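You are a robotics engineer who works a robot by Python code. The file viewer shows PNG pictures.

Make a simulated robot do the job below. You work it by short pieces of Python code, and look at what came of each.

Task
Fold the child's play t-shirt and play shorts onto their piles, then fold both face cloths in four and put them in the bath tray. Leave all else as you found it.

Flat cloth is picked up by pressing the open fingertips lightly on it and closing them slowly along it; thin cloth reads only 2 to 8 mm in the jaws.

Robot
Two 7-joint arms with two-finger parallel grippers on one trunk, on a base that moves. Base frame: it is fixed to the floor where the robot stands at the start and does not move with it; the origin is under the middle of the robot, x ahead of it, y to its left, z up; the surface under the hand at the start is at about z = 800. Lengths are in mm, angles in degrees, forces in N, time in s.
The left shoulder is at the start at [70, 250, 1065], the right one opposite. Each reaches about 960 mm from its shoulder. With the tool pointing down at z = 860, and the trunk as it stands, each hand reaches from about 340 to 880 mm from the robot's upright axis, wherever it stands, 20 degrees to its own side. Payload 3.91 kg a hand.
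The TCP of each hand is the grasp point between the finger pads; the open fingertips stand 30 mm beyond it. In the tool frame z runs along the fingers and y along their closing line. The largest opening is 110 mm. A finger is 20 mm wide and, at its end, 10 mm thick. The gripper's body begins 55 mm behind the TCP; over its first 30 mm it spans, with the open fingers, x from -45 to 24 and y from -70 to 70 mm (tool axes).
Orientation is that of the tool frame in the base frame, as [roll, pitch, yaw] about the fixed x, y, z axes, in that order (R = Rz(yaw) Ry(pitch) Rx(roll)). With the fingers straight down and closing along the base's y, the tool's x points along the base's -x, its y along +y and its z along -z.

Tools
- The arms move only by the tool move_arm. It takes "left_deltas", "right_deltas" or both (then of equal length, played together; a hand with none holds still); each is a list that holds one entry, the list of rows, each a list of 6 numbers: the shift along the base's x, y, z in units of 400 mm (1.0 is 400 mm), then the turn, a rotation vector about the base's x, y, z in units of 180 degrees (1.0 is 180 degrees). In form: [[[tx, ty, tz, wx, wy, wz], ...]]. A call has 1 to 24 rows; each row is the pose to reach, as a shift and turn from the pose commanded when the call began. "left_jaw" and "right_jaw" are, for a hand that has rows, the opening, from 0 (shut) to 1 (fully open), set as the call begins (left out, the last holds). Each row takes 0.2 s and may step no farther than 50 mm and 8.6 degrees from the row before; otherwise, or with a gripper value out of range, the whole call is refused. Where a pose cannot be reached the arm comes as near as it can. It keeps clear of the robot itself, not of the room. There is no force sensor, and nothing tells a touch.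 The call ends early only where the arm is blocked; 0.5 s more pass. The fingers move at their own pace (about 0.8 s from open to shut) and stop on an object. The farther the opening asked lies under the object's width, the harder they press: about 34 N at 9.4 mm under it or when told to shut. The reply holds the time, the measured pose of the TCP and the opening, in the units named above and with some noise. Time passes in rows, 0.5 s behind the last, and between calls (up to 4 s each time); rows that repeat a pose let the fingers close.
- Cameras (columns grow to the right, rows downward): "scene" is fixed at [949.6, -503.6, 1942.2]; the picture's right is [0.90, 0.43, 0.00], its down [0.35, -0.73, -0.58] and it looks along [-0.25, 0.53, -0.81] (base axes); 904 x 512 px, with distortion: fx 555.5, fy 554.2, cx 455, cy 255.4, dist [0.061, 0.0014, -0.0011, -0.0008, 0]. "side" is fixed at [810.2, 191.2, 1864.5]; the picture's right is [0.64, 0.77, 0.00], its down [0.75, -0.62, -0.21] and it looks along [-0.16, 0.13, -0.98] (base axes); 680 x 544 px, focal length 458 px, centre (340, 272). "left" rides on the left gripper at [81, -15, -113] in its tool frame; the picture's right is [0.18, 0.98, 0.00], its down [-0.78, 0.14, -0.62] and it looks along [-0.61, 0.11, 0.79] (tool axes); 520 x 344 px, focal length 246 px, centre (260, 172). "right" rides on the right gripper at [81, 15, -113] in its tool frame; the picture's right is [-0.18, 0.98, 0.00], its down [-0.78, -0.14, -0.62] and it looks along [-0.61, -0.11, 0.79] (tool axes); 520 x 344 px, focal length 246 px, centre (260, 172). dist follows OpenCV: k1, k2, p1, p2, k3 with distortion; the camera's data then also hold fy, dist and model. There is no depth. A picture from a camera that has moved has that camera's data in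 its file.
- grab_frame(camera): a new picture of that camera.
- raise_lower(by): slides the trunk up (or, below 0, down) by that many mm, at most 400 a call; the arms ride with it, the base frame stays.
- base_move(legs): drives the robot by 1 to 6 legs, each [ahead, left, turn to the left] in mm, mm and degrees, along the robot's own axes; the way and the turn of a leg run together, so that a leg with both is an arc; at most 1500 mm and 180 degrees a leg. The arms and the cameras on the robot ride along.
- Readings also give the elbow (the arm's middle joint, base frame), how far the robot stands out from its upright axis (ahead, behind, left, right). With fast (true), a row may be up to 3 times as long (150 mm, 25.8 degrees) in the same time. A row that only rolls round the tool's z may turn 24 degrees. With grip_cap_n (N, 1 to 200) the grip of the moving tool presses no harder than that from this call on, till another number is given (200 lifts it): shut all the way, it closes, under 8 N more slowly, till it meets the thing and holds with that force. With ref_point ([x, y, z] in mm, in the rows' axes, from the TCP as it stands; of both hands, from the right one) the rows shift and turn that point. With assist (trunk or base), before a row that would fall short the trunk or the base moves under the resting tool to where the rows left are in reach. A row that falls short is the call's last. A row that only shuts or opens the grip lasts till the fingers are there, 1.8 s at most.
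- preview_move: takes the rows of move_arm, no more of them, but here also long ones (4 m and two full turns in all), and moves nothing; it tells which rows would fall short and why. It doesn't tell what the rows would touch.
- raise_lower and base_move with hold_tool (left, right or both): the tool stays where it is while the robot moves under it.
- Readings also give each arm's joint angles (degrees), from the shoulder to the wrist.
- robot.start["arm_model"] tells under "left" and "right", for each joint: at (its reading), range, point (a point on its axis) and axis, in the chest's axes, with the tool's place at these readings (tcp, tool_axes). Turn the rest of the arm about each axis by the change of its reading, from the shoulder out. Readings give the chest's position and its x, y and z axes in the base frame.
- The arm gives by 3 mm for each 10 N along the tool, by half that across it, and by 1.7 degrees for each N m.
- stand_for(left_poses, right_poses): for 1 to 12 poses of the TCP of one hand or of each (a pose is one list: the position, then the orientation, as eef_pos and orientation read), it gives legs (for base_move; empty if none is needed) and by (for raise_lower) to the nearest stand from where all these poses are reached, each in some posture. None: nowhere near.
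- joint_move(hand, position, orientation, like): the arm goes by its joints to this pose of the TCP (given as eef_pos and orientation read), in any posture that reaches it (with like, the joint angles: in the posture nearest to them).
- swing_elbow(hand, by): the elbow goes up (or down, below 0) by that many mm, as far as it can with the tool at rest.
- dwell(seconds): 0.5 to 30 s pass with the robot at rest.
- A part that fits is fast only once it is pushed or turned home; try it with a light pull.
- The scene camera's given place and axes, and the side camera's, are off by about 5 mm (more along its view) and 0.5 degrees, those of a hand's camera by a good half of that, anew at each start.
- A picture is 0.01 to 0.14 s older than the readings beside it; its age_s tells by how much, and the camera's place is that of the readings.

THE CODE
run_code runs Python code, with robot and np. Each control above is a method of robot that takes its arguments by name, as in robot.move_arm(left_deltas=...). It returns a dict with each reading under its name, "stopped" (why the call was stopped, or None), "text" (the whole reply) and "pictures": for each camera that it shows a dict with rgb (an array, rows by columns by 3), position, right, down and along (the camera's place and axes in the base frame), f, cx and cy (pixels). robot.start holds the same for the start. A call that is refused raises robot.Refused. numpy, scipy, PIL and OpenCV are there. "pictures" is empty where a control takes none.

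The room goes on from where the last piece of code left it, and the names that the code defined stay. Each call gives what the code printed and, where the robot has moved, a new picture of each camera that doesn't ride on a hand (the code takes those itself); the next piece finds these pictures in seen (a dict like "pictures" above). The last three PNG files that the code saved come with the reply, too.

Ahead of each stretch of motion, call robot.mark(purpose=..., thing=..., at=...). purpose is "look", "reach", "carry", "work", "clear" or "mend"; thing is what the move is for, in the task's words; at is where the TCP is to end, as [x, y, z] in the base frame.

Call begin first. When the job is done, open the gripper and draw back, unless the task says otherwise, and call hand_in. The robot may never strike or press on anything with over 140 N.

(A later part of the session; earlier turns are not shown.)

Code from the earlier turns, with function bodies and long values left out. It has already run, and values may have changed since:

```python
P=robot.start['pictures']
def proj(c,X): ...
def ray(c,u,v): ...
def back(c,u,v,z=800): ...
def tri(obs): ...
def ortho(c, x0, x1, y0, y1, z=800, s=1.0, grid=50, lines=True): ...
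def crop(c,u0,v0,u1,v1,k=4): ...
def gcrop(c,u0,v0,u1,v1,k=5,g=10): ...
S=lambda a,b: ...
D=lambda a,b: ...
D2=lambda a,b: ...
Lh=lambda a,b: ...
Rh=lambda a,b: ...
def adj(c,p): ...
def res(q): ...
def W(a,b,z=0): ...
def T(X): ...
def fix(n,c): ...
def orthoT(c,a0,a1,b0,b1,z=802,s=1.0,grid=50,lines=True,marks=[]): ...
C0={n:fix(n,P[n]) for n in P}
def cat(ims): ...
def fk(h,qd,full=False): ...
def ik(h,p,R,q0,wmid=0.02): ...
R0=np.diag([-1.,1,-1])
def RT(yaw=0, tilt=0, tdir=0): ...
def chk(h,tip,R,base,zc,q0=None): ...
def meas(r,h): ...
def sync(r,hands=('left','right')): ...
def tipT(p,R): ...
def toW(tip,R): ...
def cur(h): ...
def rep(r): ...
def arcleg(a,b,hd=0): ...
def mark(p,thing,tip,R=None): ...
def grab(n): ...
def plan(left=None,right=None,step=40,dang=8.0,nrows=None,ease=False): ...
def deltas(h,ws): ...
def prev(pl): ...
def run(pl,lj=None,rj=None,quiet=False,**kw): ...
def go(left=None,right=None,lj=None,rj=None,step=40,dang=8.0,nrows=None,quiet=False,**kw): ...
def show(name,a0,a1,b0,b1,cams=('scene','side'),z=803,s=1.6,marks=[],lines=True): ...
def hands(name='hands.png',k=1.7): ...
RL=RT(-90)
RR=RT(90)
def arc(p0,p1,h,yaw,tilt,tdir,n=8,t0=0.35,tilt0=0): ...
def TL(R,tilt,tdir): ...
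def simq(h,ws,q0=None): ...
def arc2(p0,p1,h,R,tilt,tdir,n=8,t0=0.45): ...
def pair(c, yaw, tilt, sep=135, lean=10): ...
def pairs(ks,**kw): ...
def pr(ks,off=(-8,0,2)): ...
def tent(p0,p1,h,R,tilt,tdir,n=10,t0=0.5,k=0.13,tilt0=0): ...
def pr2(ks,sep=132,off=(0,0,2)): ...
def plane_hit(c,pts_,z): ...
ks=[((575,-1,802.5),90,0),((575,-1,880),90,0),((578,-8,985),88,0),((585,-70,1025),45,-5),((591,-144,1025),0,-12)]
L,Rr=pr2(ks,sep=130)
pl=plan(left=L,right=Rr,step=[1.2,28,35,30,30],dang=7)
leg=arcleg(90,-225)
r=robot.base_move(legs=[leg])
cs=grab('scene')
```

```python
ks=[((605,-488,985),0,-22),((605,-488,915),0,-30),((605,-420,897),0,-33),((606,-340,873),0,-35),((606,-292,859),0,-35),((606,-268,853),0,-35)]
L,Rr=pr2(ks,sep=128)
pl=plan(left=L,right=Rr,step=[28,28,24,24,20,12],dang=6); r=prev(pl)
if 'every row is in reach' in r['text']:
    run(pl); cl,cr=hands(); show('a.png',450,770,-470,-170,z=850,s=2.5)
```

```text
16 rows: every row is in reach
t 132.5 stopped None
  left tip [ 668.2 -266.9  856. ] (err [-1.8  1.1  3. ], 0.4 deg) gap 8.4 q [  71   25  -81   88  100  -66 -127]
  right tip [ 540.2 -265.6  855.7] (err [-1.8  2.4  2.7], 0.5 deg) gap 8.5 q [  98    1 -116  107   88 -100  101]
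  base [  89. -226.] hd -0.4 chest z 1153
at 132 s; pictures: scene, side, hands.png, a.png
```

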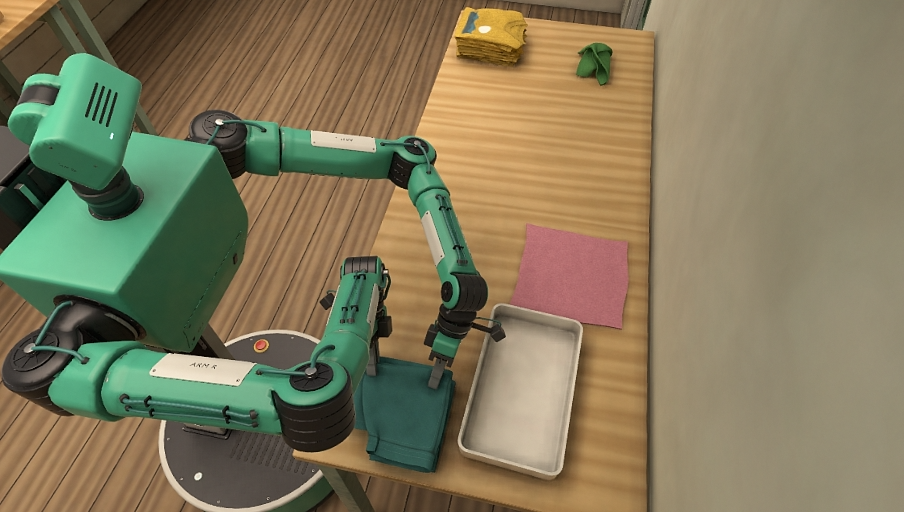

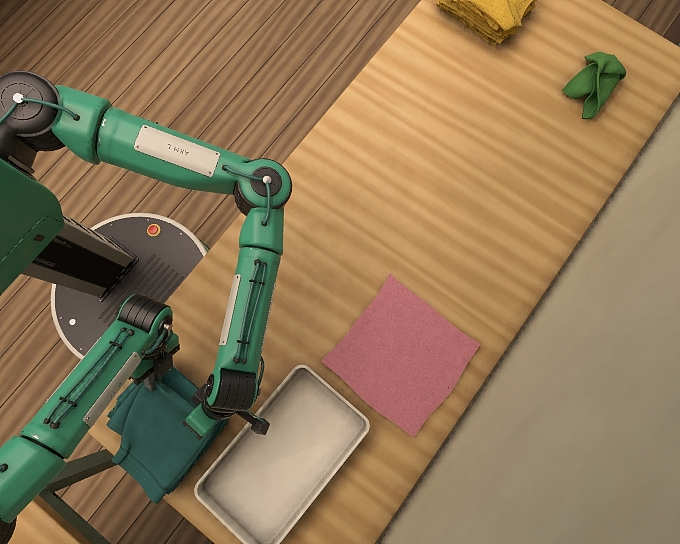

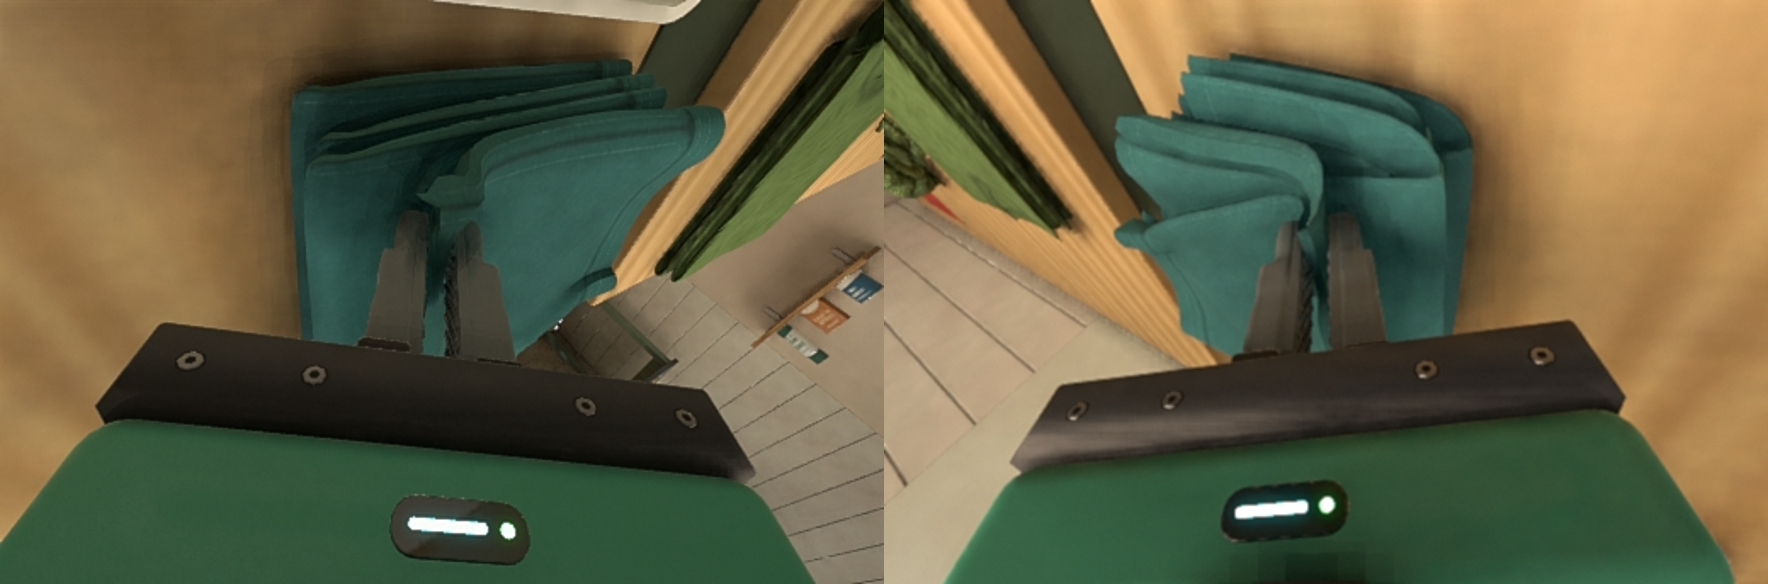

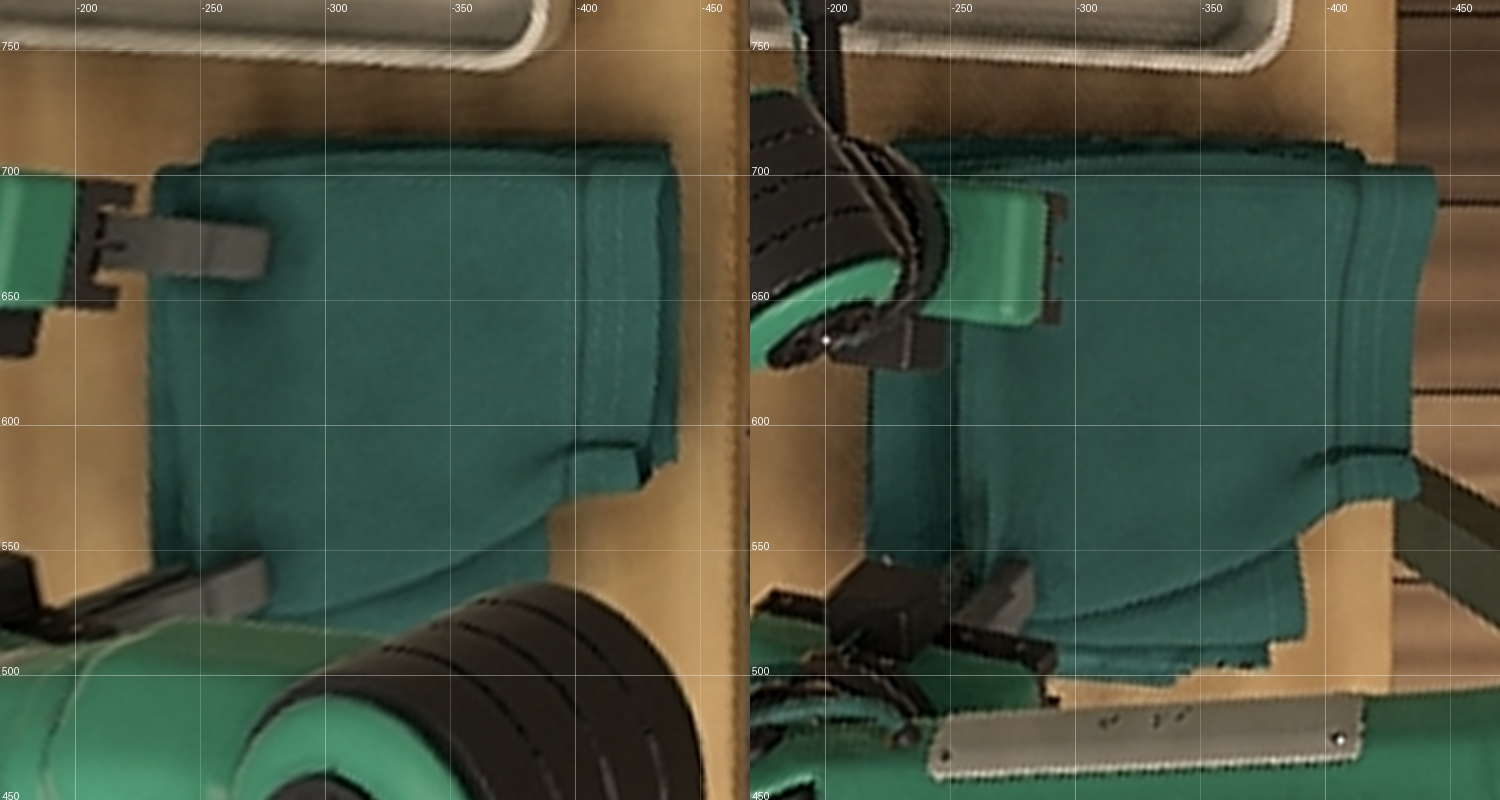

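```python
L,Rr=pr2([((606,-258,853),0,-35)],sep=128); go(left=L,right=Rr,nrows=2,quiet=True)
mark('clear','let go of folded play shorts',(670,-215,940),R0)
L,Rr=pr2([((606,-256,860),0,-33)],sep=128); go(left=L,right=Rr,nrows=2,lj=32,rj=32,quiet=True)
L,Rr=pr2([((606,-236,872),0,-28),((606,-218,895),0,-20),((606,-215,935),0,-10)],sep=140)
pl=plan(left=L,right=Rr,step=[14,20,30],dang=6); r=prev(pl)
if 'every row is in reach' in r['text']:
    run(pl); cl,cr=hands(); show('a.png',450,770,-470,-170,z=855,s=2.5)
```

```text
5 rows: every row is in reach
t 137.0 stopped None
  left tip [ 672.5 -214.4  935. ] (err [-3.5  0.6  0. ], 0.3 deg) gap 32.2 q [  87   22  -86   88  100  -87 -114]
  right tip [ 535.3 -212.4  936.1] (err [-0.7  2.6  1.1], 0.2 deg) gap 32.0 q [ 102   11 -101  115   89  -89  102]
  base [  89. -226.] hd -0.4 chest z 1153
at 137 s; pictures: scene, side, hands.png, a.png
```

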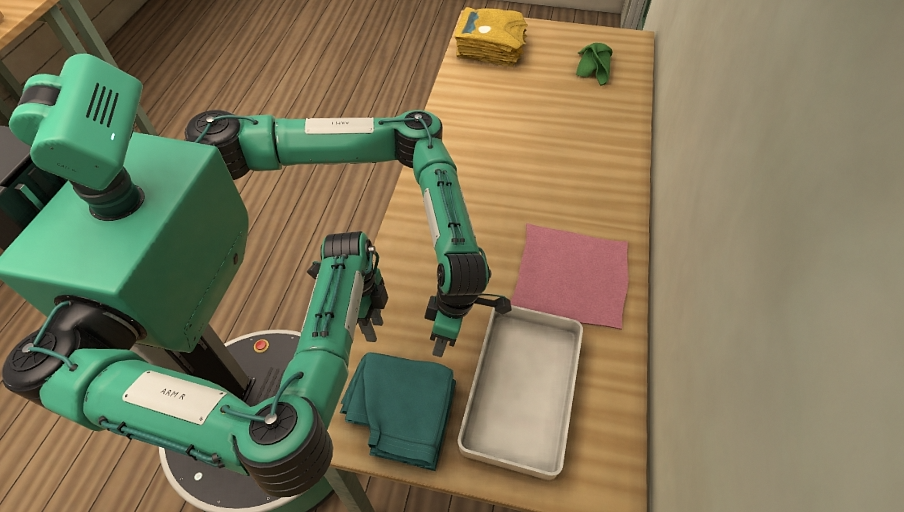

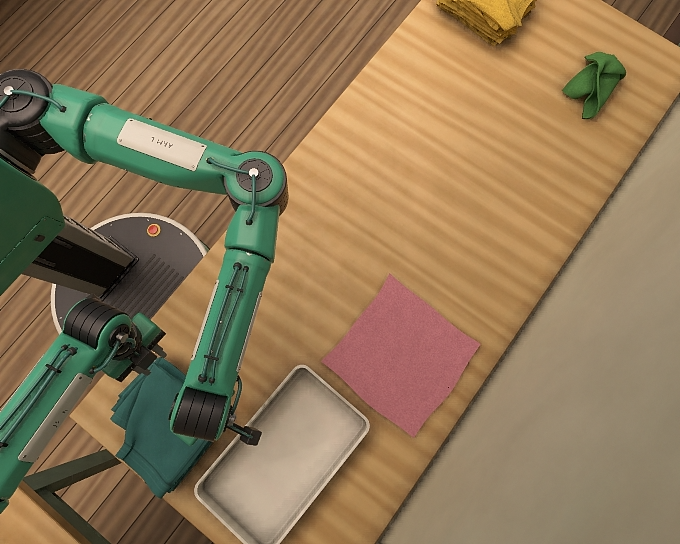

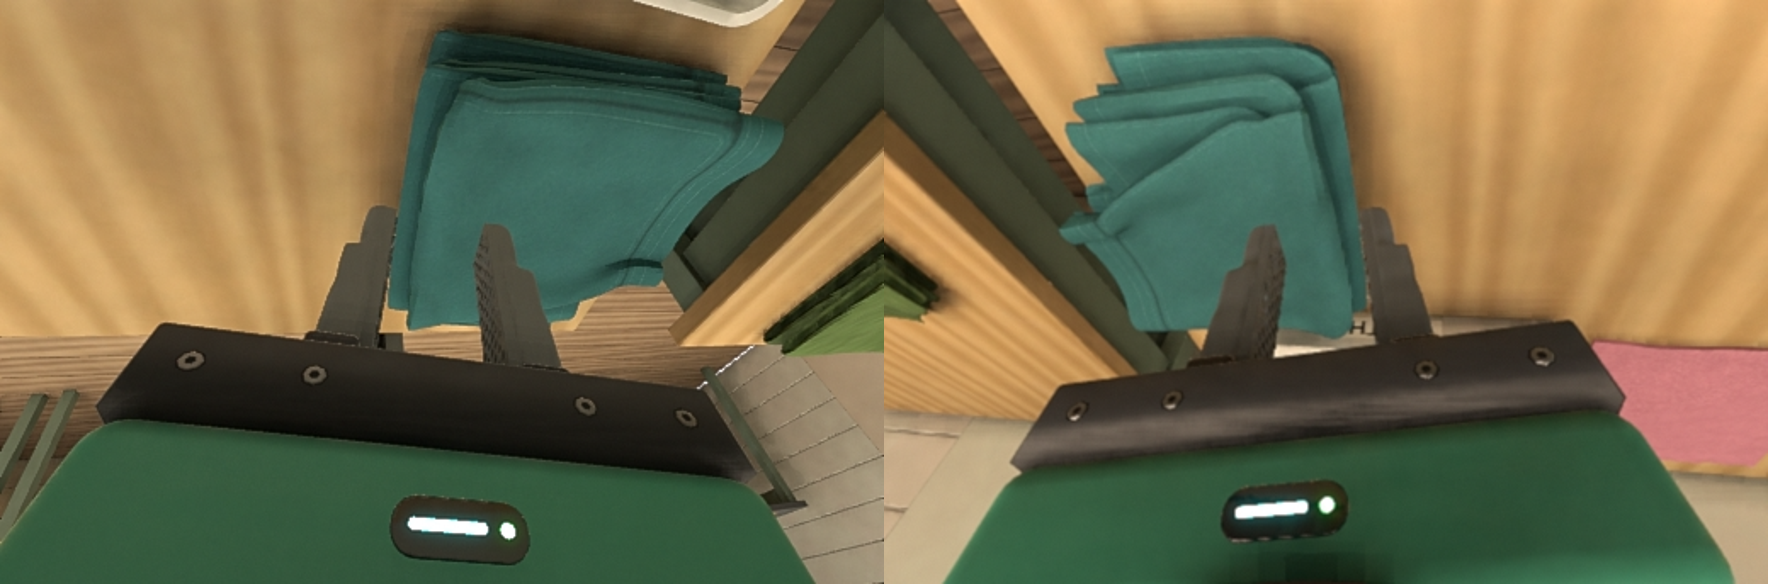

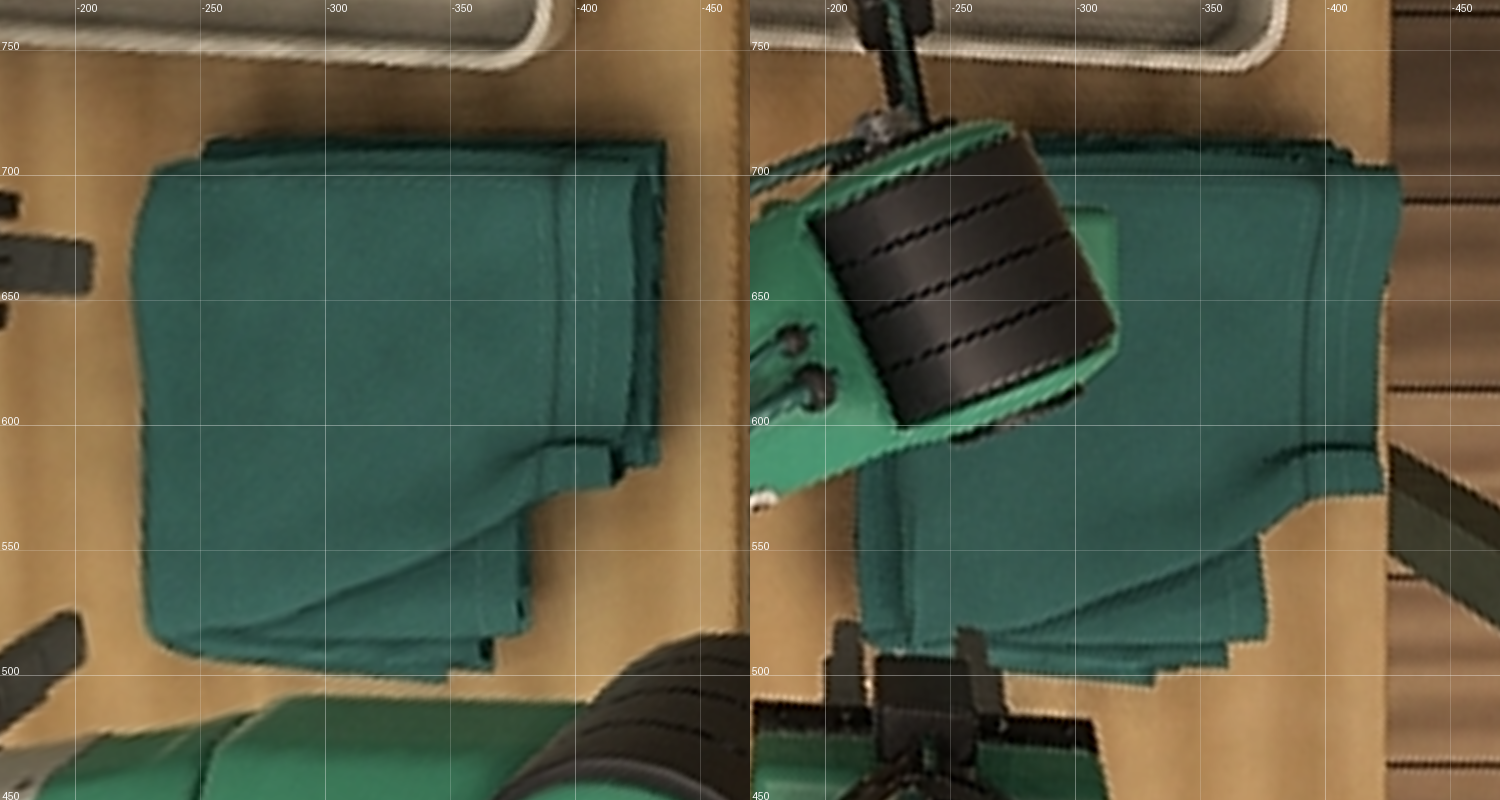

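```python
mark('reach','pink face cloth at its middle line',(930,218,799),RL)
leg=arcleg(185,105); r=robot.base_move(legs=[leg]); sync(r); rep(r)
L=[((850,195,915),RT(-135,5,-135)),((925,218,850),RT(-93)),((930,218,824),RL)]
Rr=[((760,10,925),RT(45,5,45)),((921,-3,855),RT(87)),((928,-3,824),RR)]
pl=plan(left=L,right=Rr,step=[40,40,18]); r=prev(pl)
if 'every row is in reach' in r['text']:
    run(pl,lj=42,rj=42); cl,cr=hands()
    cat([orthoT(cl,780,1090,120,300,z=803,s=3,grid=10,lines=False,marks=[(930,218)]),orthoT(cr,780,1090,-80,100,z=803,s=3,grid=10,lines=False,marks=[(928,-3)])]).save('b.png')
```

```text
t 139.6 stopped None
  left tip [767.9 122.6 935.8] (err [0. 0. 0.], 0.0 deg) gap 32.2 q [  87   22  -86   88  100  -87 -114]
  right tip [634.3 125.7 935.6] (err [0. 0. 0.], 0.0 deg) gap 32.0 q [ 102   11 -101  115   89  -89  101]
  base [188. 116.] hd -0.4 chest z 1154
13 rows: every row is in reach
t 143.3 stopped None
  left tip [932.3 216.7 825.5] (err [ 2.3 -1.3  1.5], 0.1 deg) gap 42.2 q [ 84  16 -95  58  88 -81 -47]
  right tip [926.5  -1.2 825.7] (err [-1.5  1.8  1.7], 0.3 deg) gap 42.1 q [  86   17 -100   60   93  -78  -47]
  base [188. 116.] hd -0.4 chest z 1151
at 143 s; pictures: scene, side, hands.png, b.png
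```

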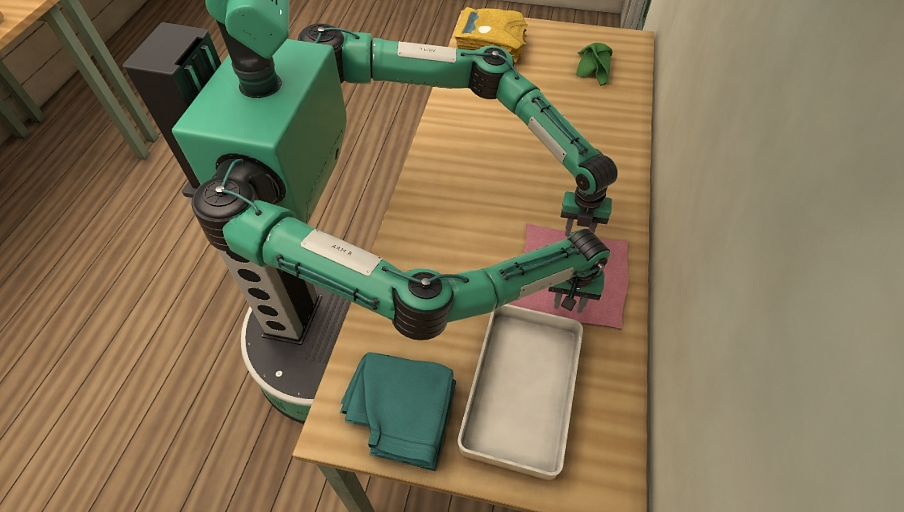

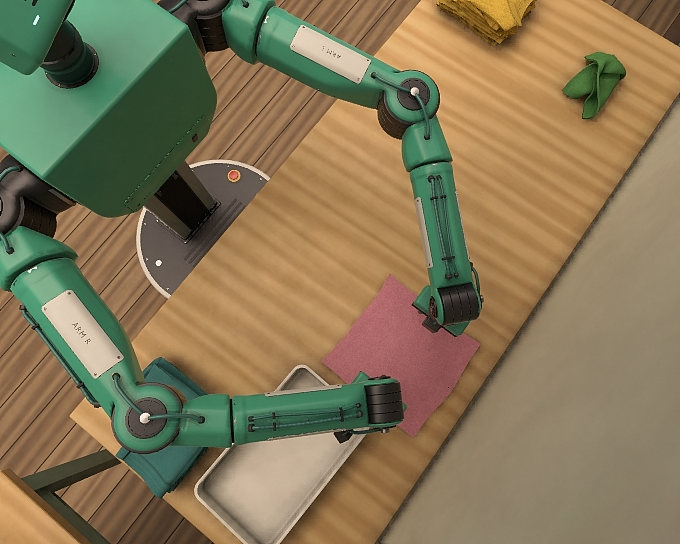

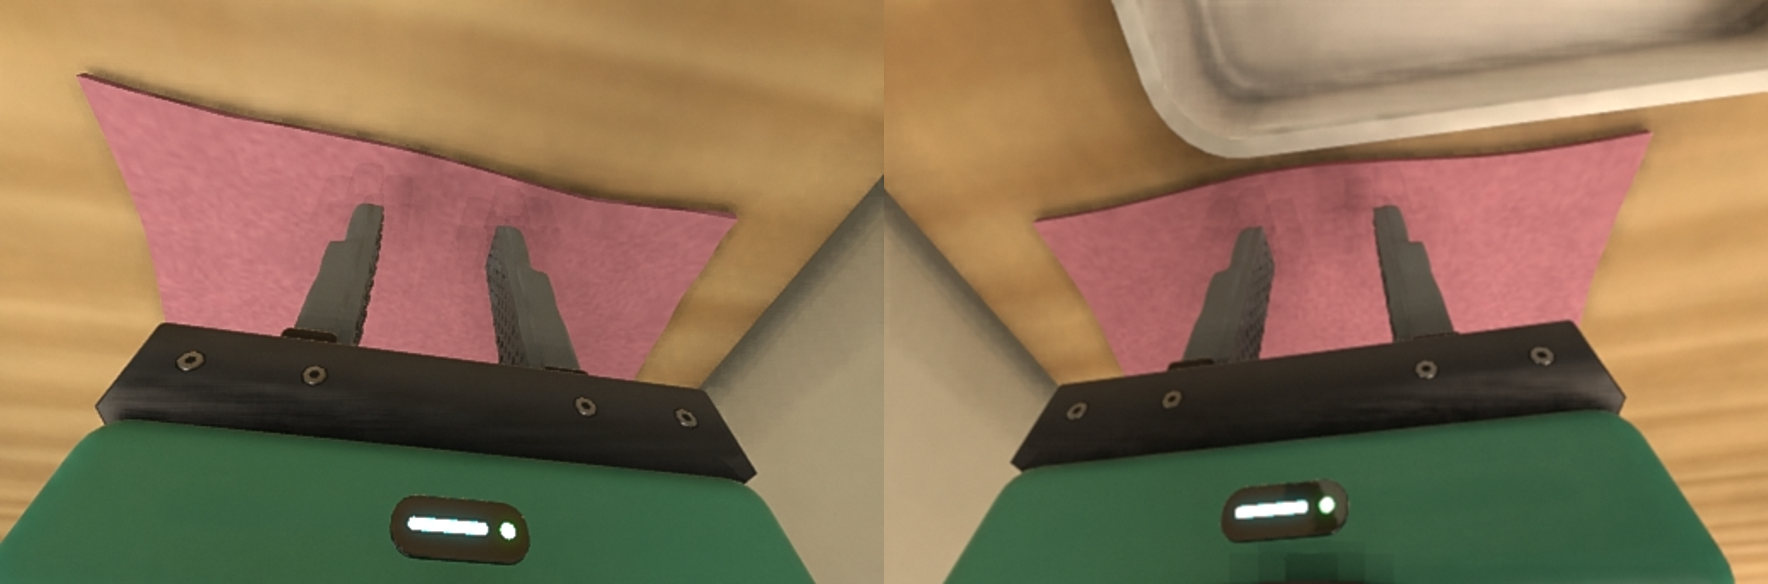

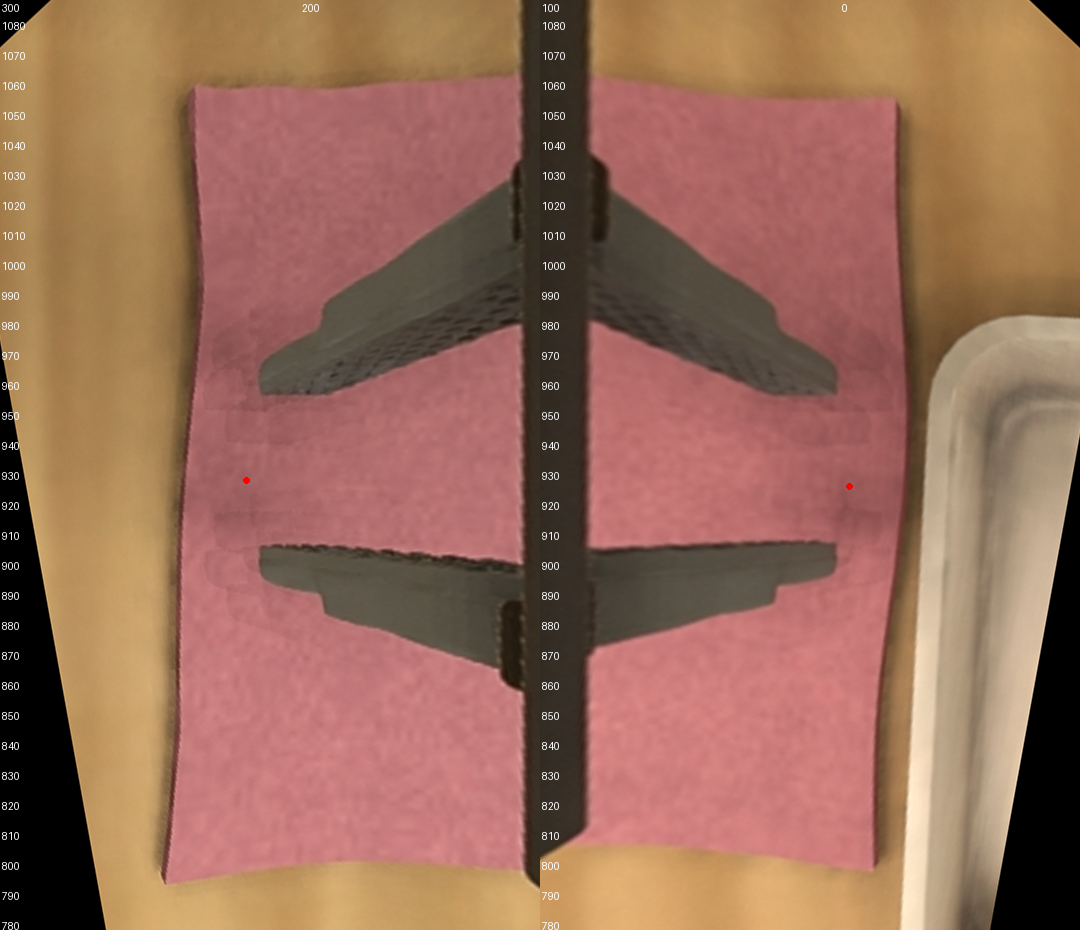

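```python
L=[((928,220,798.5),RL)]; Rr=[((930.5,-4,798.5),RR)]
go(left=L,right=Rr,step=9)
go(left=L,right=Rr,nrows=2,lj=0,rj=0,grip_cap_n=7.9)
cl,cr=hands()
```

```text
t 144.4 stopped None
  left tip [930.6 218.4 804. ] (err [ 2.6 -1.6  5.5], 0.1 deg) gap 42.2 q [ 82  16 -95  57  87 -79 -48]
  right tip [929.5  -2.3 803.6] (err [-1.   1.7  5.1], 0.1 deg) gap 42.1 q [  85   16 -102   57   93  -76  -48]
  base [188. 116.] hd -0.4 chest z 1153
t 147.9 stopped None
  left tip [930.9 218.5 804. ] (err [ 2.9 -1.5  5.5], 0.2 deg) gap 5.0 q [ 82  16 -95  57  87 -79 -48]
  right tip [929.6  -1.9 803.5] (err [-0.9  2.1  5. ], 0.2 deg) gap 5.3 q [  85   16 -101   57   93  -76  -49]
  base [188. 116.] hd -0.4 chest z 1153
at 148 s; pictures: scene, side, hands.png
```

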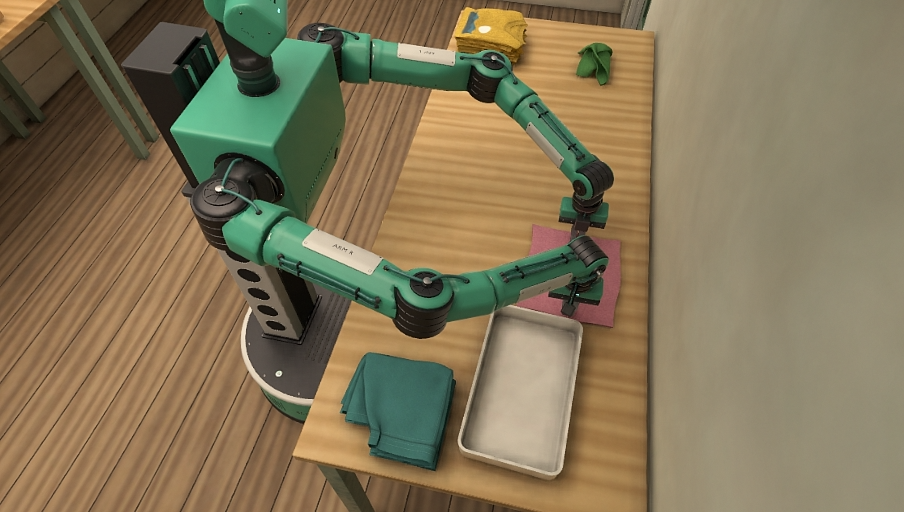

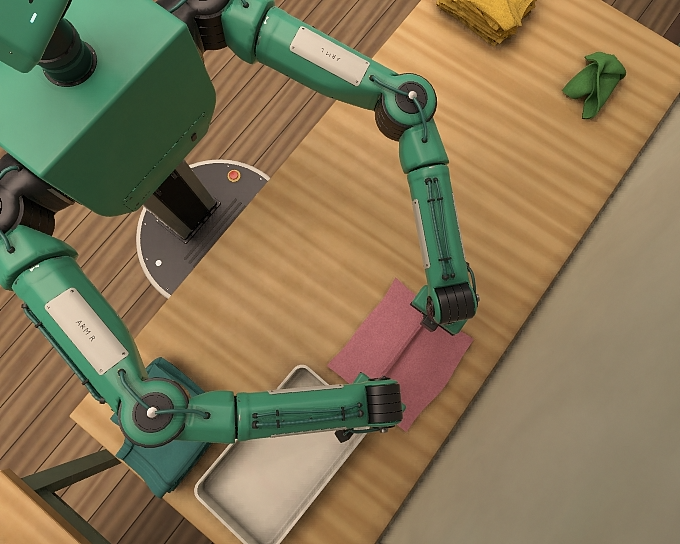

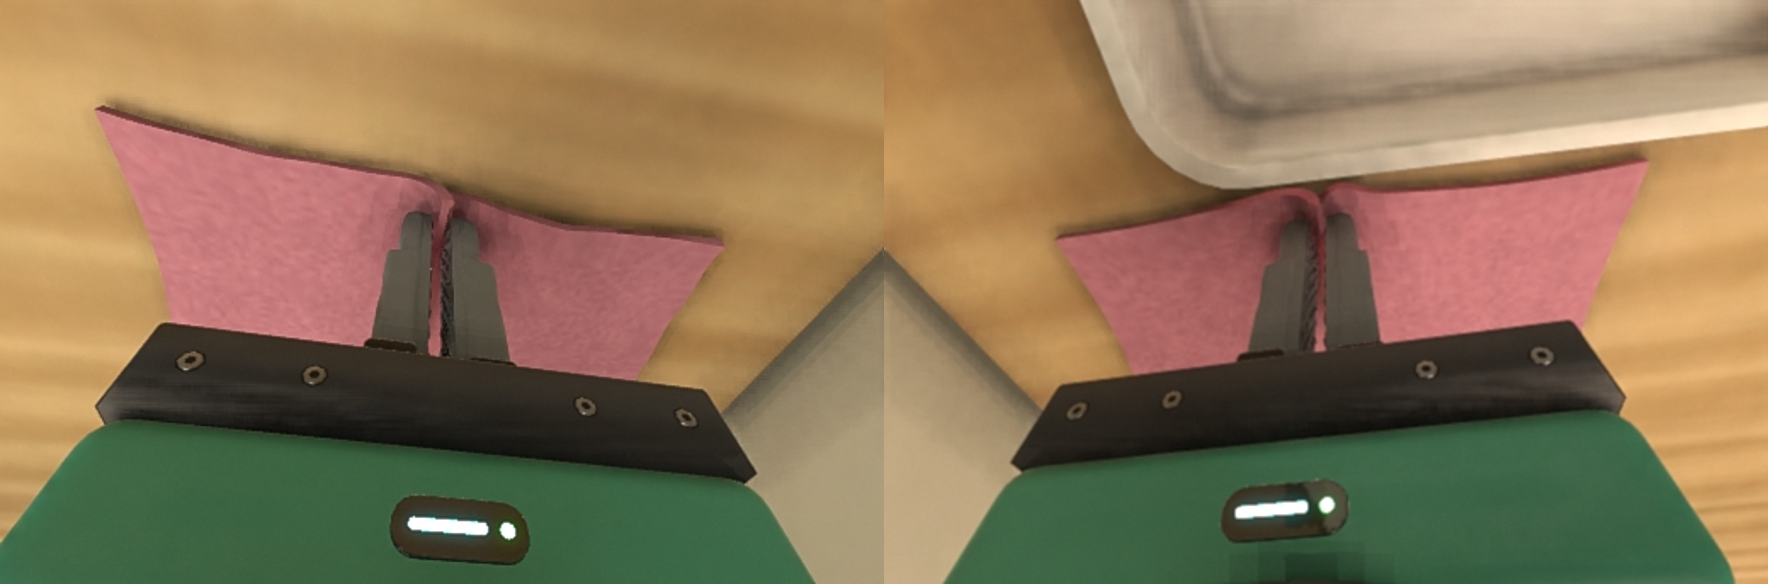

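```python
def two(ks,bl,br,da=(0,0)):
    # ks: (a, db, z, tilt) ; hands side by side along b, tilt>0: fingers lean toward +a
    return [((a+da[0],bl+db,z),RT(-90,t,0)) for a,db,z,t in ks],[((a+da[1],br+db,z),RT(90,t,0)) for a,db,z,t in ks]
L,Rr=two([(929,0,800,0),(929,8,860,0),(925,22,925,10),(905,28,932,22)],221,-5,(-1.5,1.5))
pl=plan(left=L,right=Rr,step=[1.5,25,28,20],dang=7); r=prev(pl)
if 'every row is in reach' in r['text']:
    mark('work','fold pink face cloth in half',(705,249,813),RT(-90,35,0))
    run(pl,lj=0,rj=0,grip_cap_n=30); cl,cr=hands()
```

```text
8 rows: every row is in reach
t 150.5 stopped None
  left tip [905.4 249.8 931.9] (err [ 1.9  0.8 -0.1], 0.3 deg) gap 4.1 q [ 94  31 -97  90  74 -74 -28]
  right tip [905.6  23.3 932.1] (err [-0.9  0.3  0.1], 0.4 deg) gap 4.5 q [  98   25 -103   87   78  -71  -24]
  base [188. 116.] hd -0.4 chest z 1149
at 151 s; pictures: scene, side, hands.png
```

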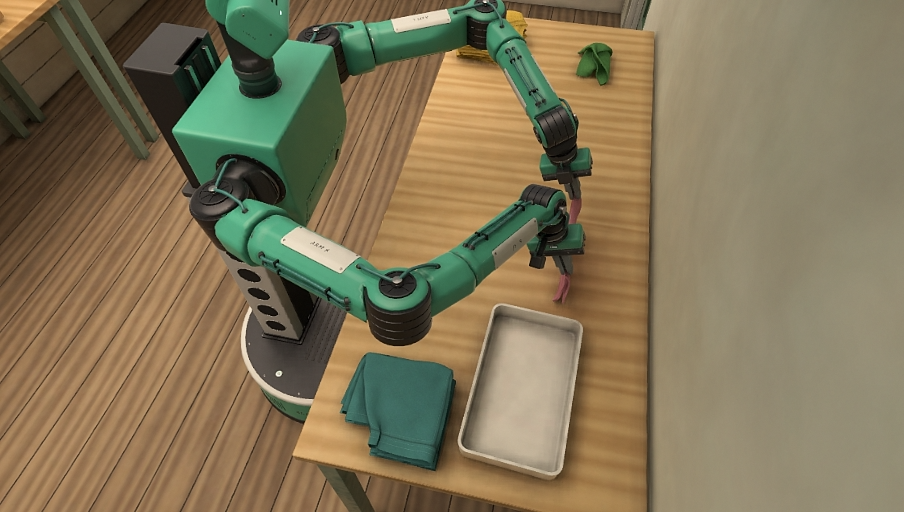

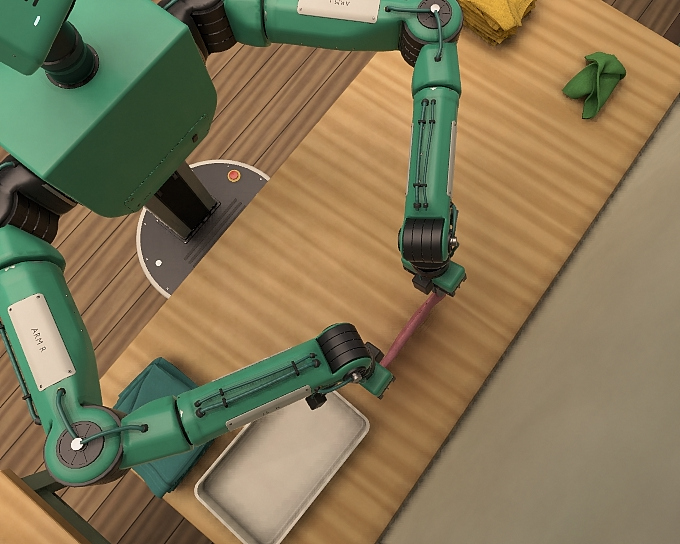

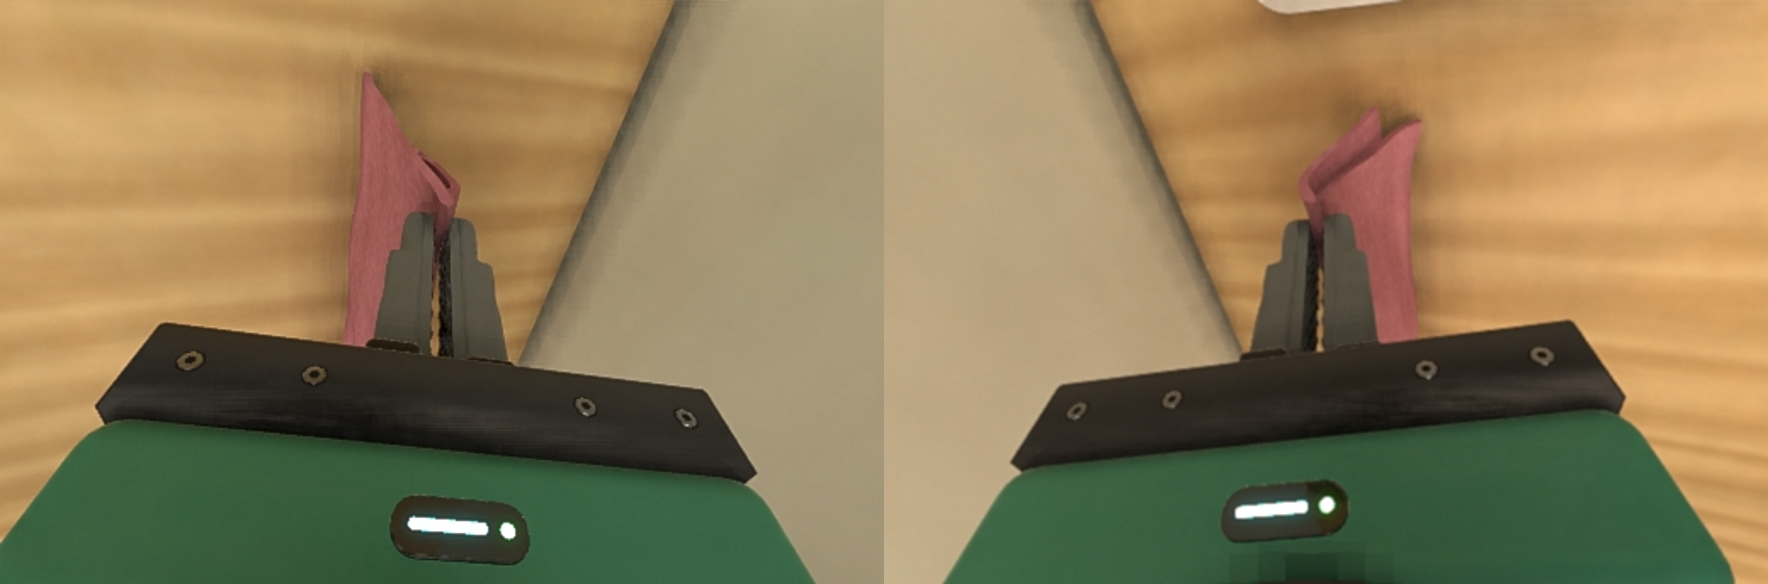

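```python
L,Rr=two([(880,28,912,24),(835,28,899,28),(790,28,876,32),(752,28,845,35),(728,28,820,35),(716,28,812,35)],221,-5,(-1.5,1.5))
pl=plan(left=L,right=Rr,step=[22,22,24,24,18,12],dang=6); r=prev(pl)
if 'every row is in reach' in r['text']:
    run(pl); cl,cr=hands(); show('a.png',640,900,-30,310,z=806,s=2.4)
```

```text
12 rows: every row is in reach
t 156.1 stopped None
  left tip [714.3 250.6 813.3] (err [-0.2  1.6  1.3], 0.2 deg) gap 4.1 q [  80   40 -108  127   33  -78    9]
  right tip [714.9  23.2 812.3] (err [-2.6  0.2  0.3], 0.6 deg) gap 4.5 q [  87   30 -115  124   37  -77   17]
  base [188. 116.] hd -0.4 chest z 1154
at 156 s; pictures: scene, side, hands.png, a.png
```

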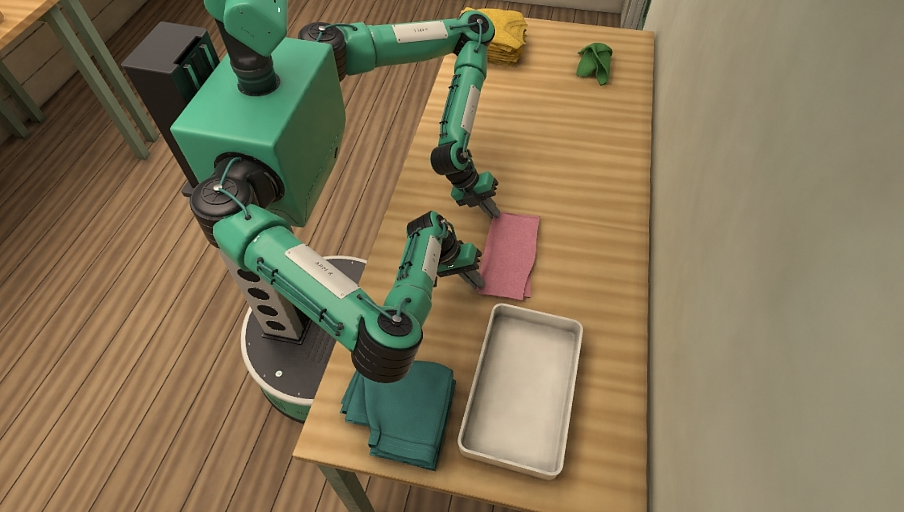

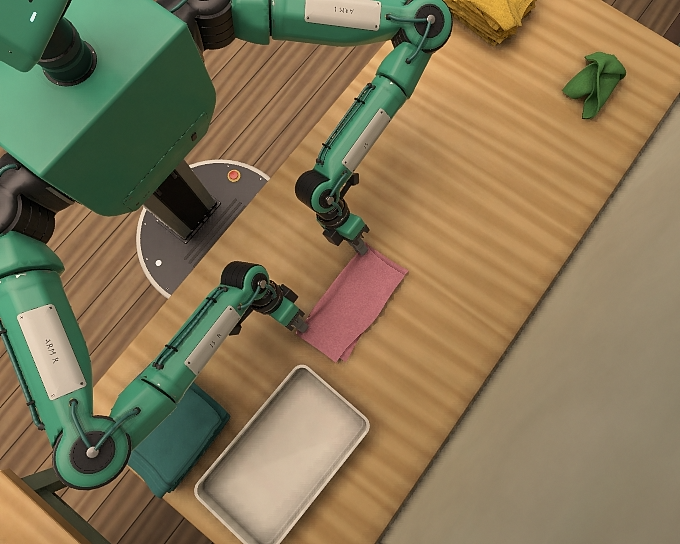

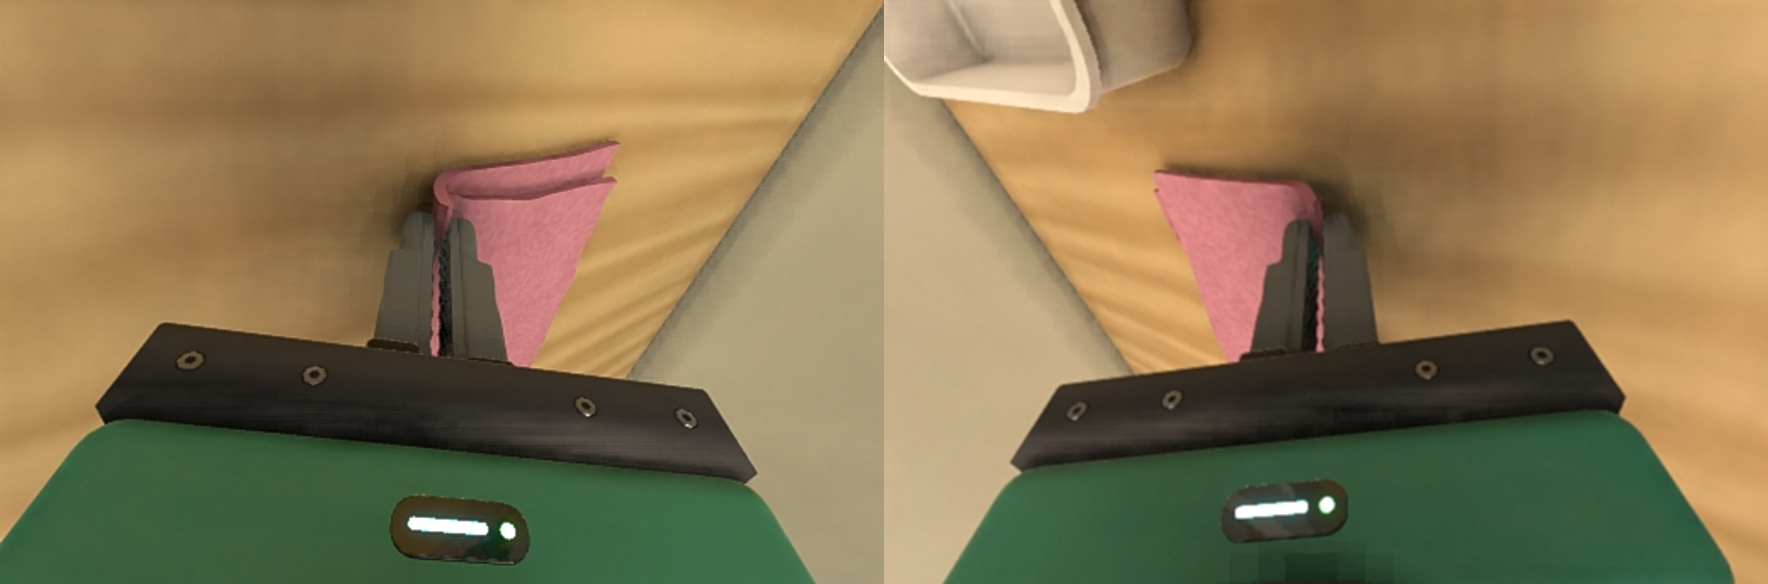

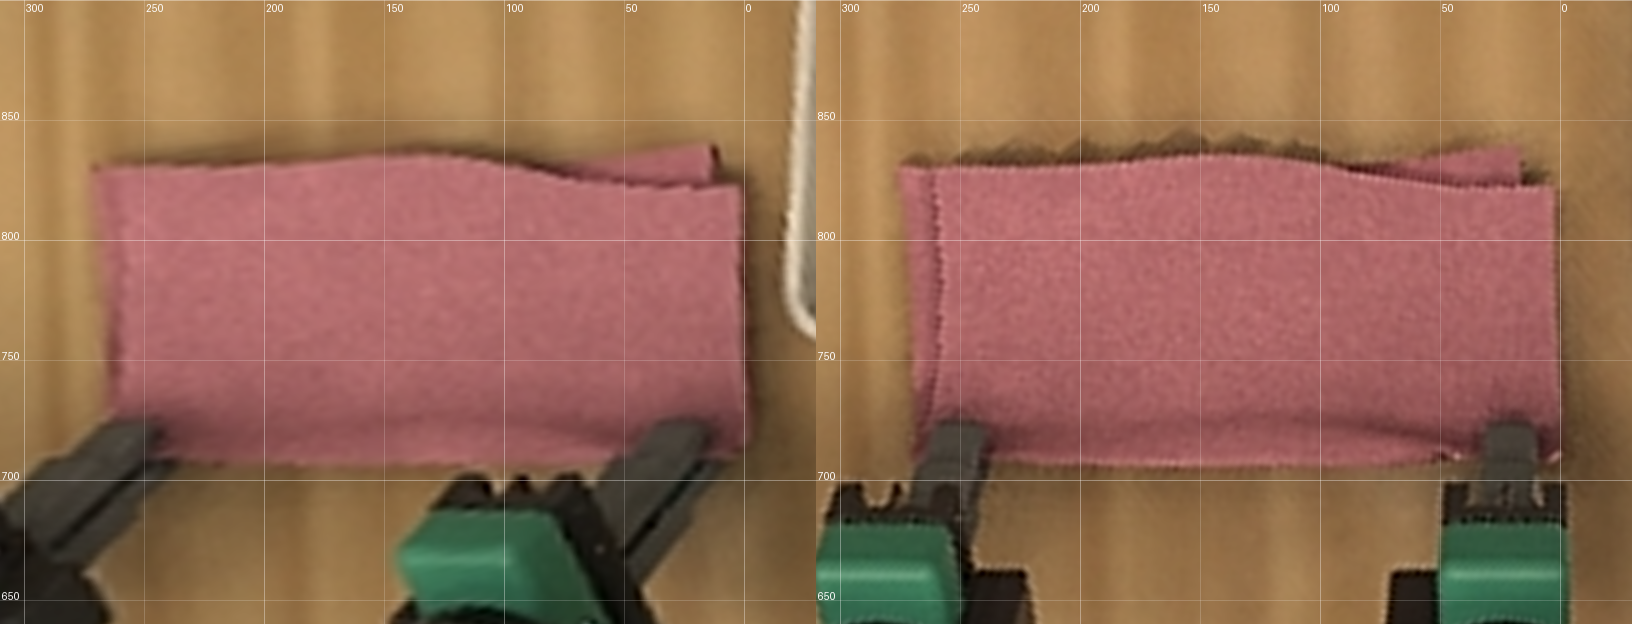

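```python
mark('clear','let go of pink face cloth',(695,249,835),RT(-90,30,0))
L,Rr=two([(714,28,820,33)],221,-5,(-1.5,1.5)); go(left=L,right=Rr,nrows=2,lj=30,rj=30,quiet=True)
L,Rr=two([(697,28,836,28)],221,-5,(-1.5,1.5))
def pr3(ks,sep=92,lean=12):
    L,Rr=pairs(ks,sep=sep,lean=lean); return L,[(p+[0,0,2],R) for p,R in Rr]
L1,R1=pr3([((766,138,865),176,0),((766,138,830),180,0)])
L=L+[((690,215,880),TL(RT(-50),14,-40))]+L1; Rr=Rr+[((770,50,885),TL(RT(130),8,100))]+R1
pl=plan(left=L,right=Rr,step=[14,35,35,18]); r=prev(pl)
for h in pl: print(h,simq(h,pl[h]))
if 'every row is in reach' in r['text']:
    mark('reach','pink face cloth, middle of the halved strip',(720,138,801),L[-1][1])
    run(pl); cl,cr=hands(); show('a.png',640,900,-30,310,z=806,s=2.4)
```

```text
16 rows: every row is in reach
left (array([  84.,   23., -100.,  108.,   69.,  -80.,   88.]), np.float64(0.0), 'elbow', array([ 631.,  500., 1111.]), 'wrist', array([ 674.,  138., 1045.]))
right (array([  83.,    6.,  -96.,   65.,   97.,  -88., -122.]), np.float64(0.0), 'elbow', array([ 651., -164., 1102.]), 'wrist', array([ 858.,  138., 1045.]))
t 161.3 stopped None
  left tip [719.8 138.6 826.8] (err [-0.2  0.6 -3.2], 0.4 deg) gap 29.9 q [ 75  24 -90 108  63 -87  86]
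  right tip [810.1 141.6 827. ] (err [-1.9  3.6 -3. ], 0.5 deg) gap 30.2 q [  87    6 -103   66  104  -83 -122]
  base [188. 116.] hd -0.4 chest z 1154
at 161 s; pictures: scene, side, hands.png, a.png
```

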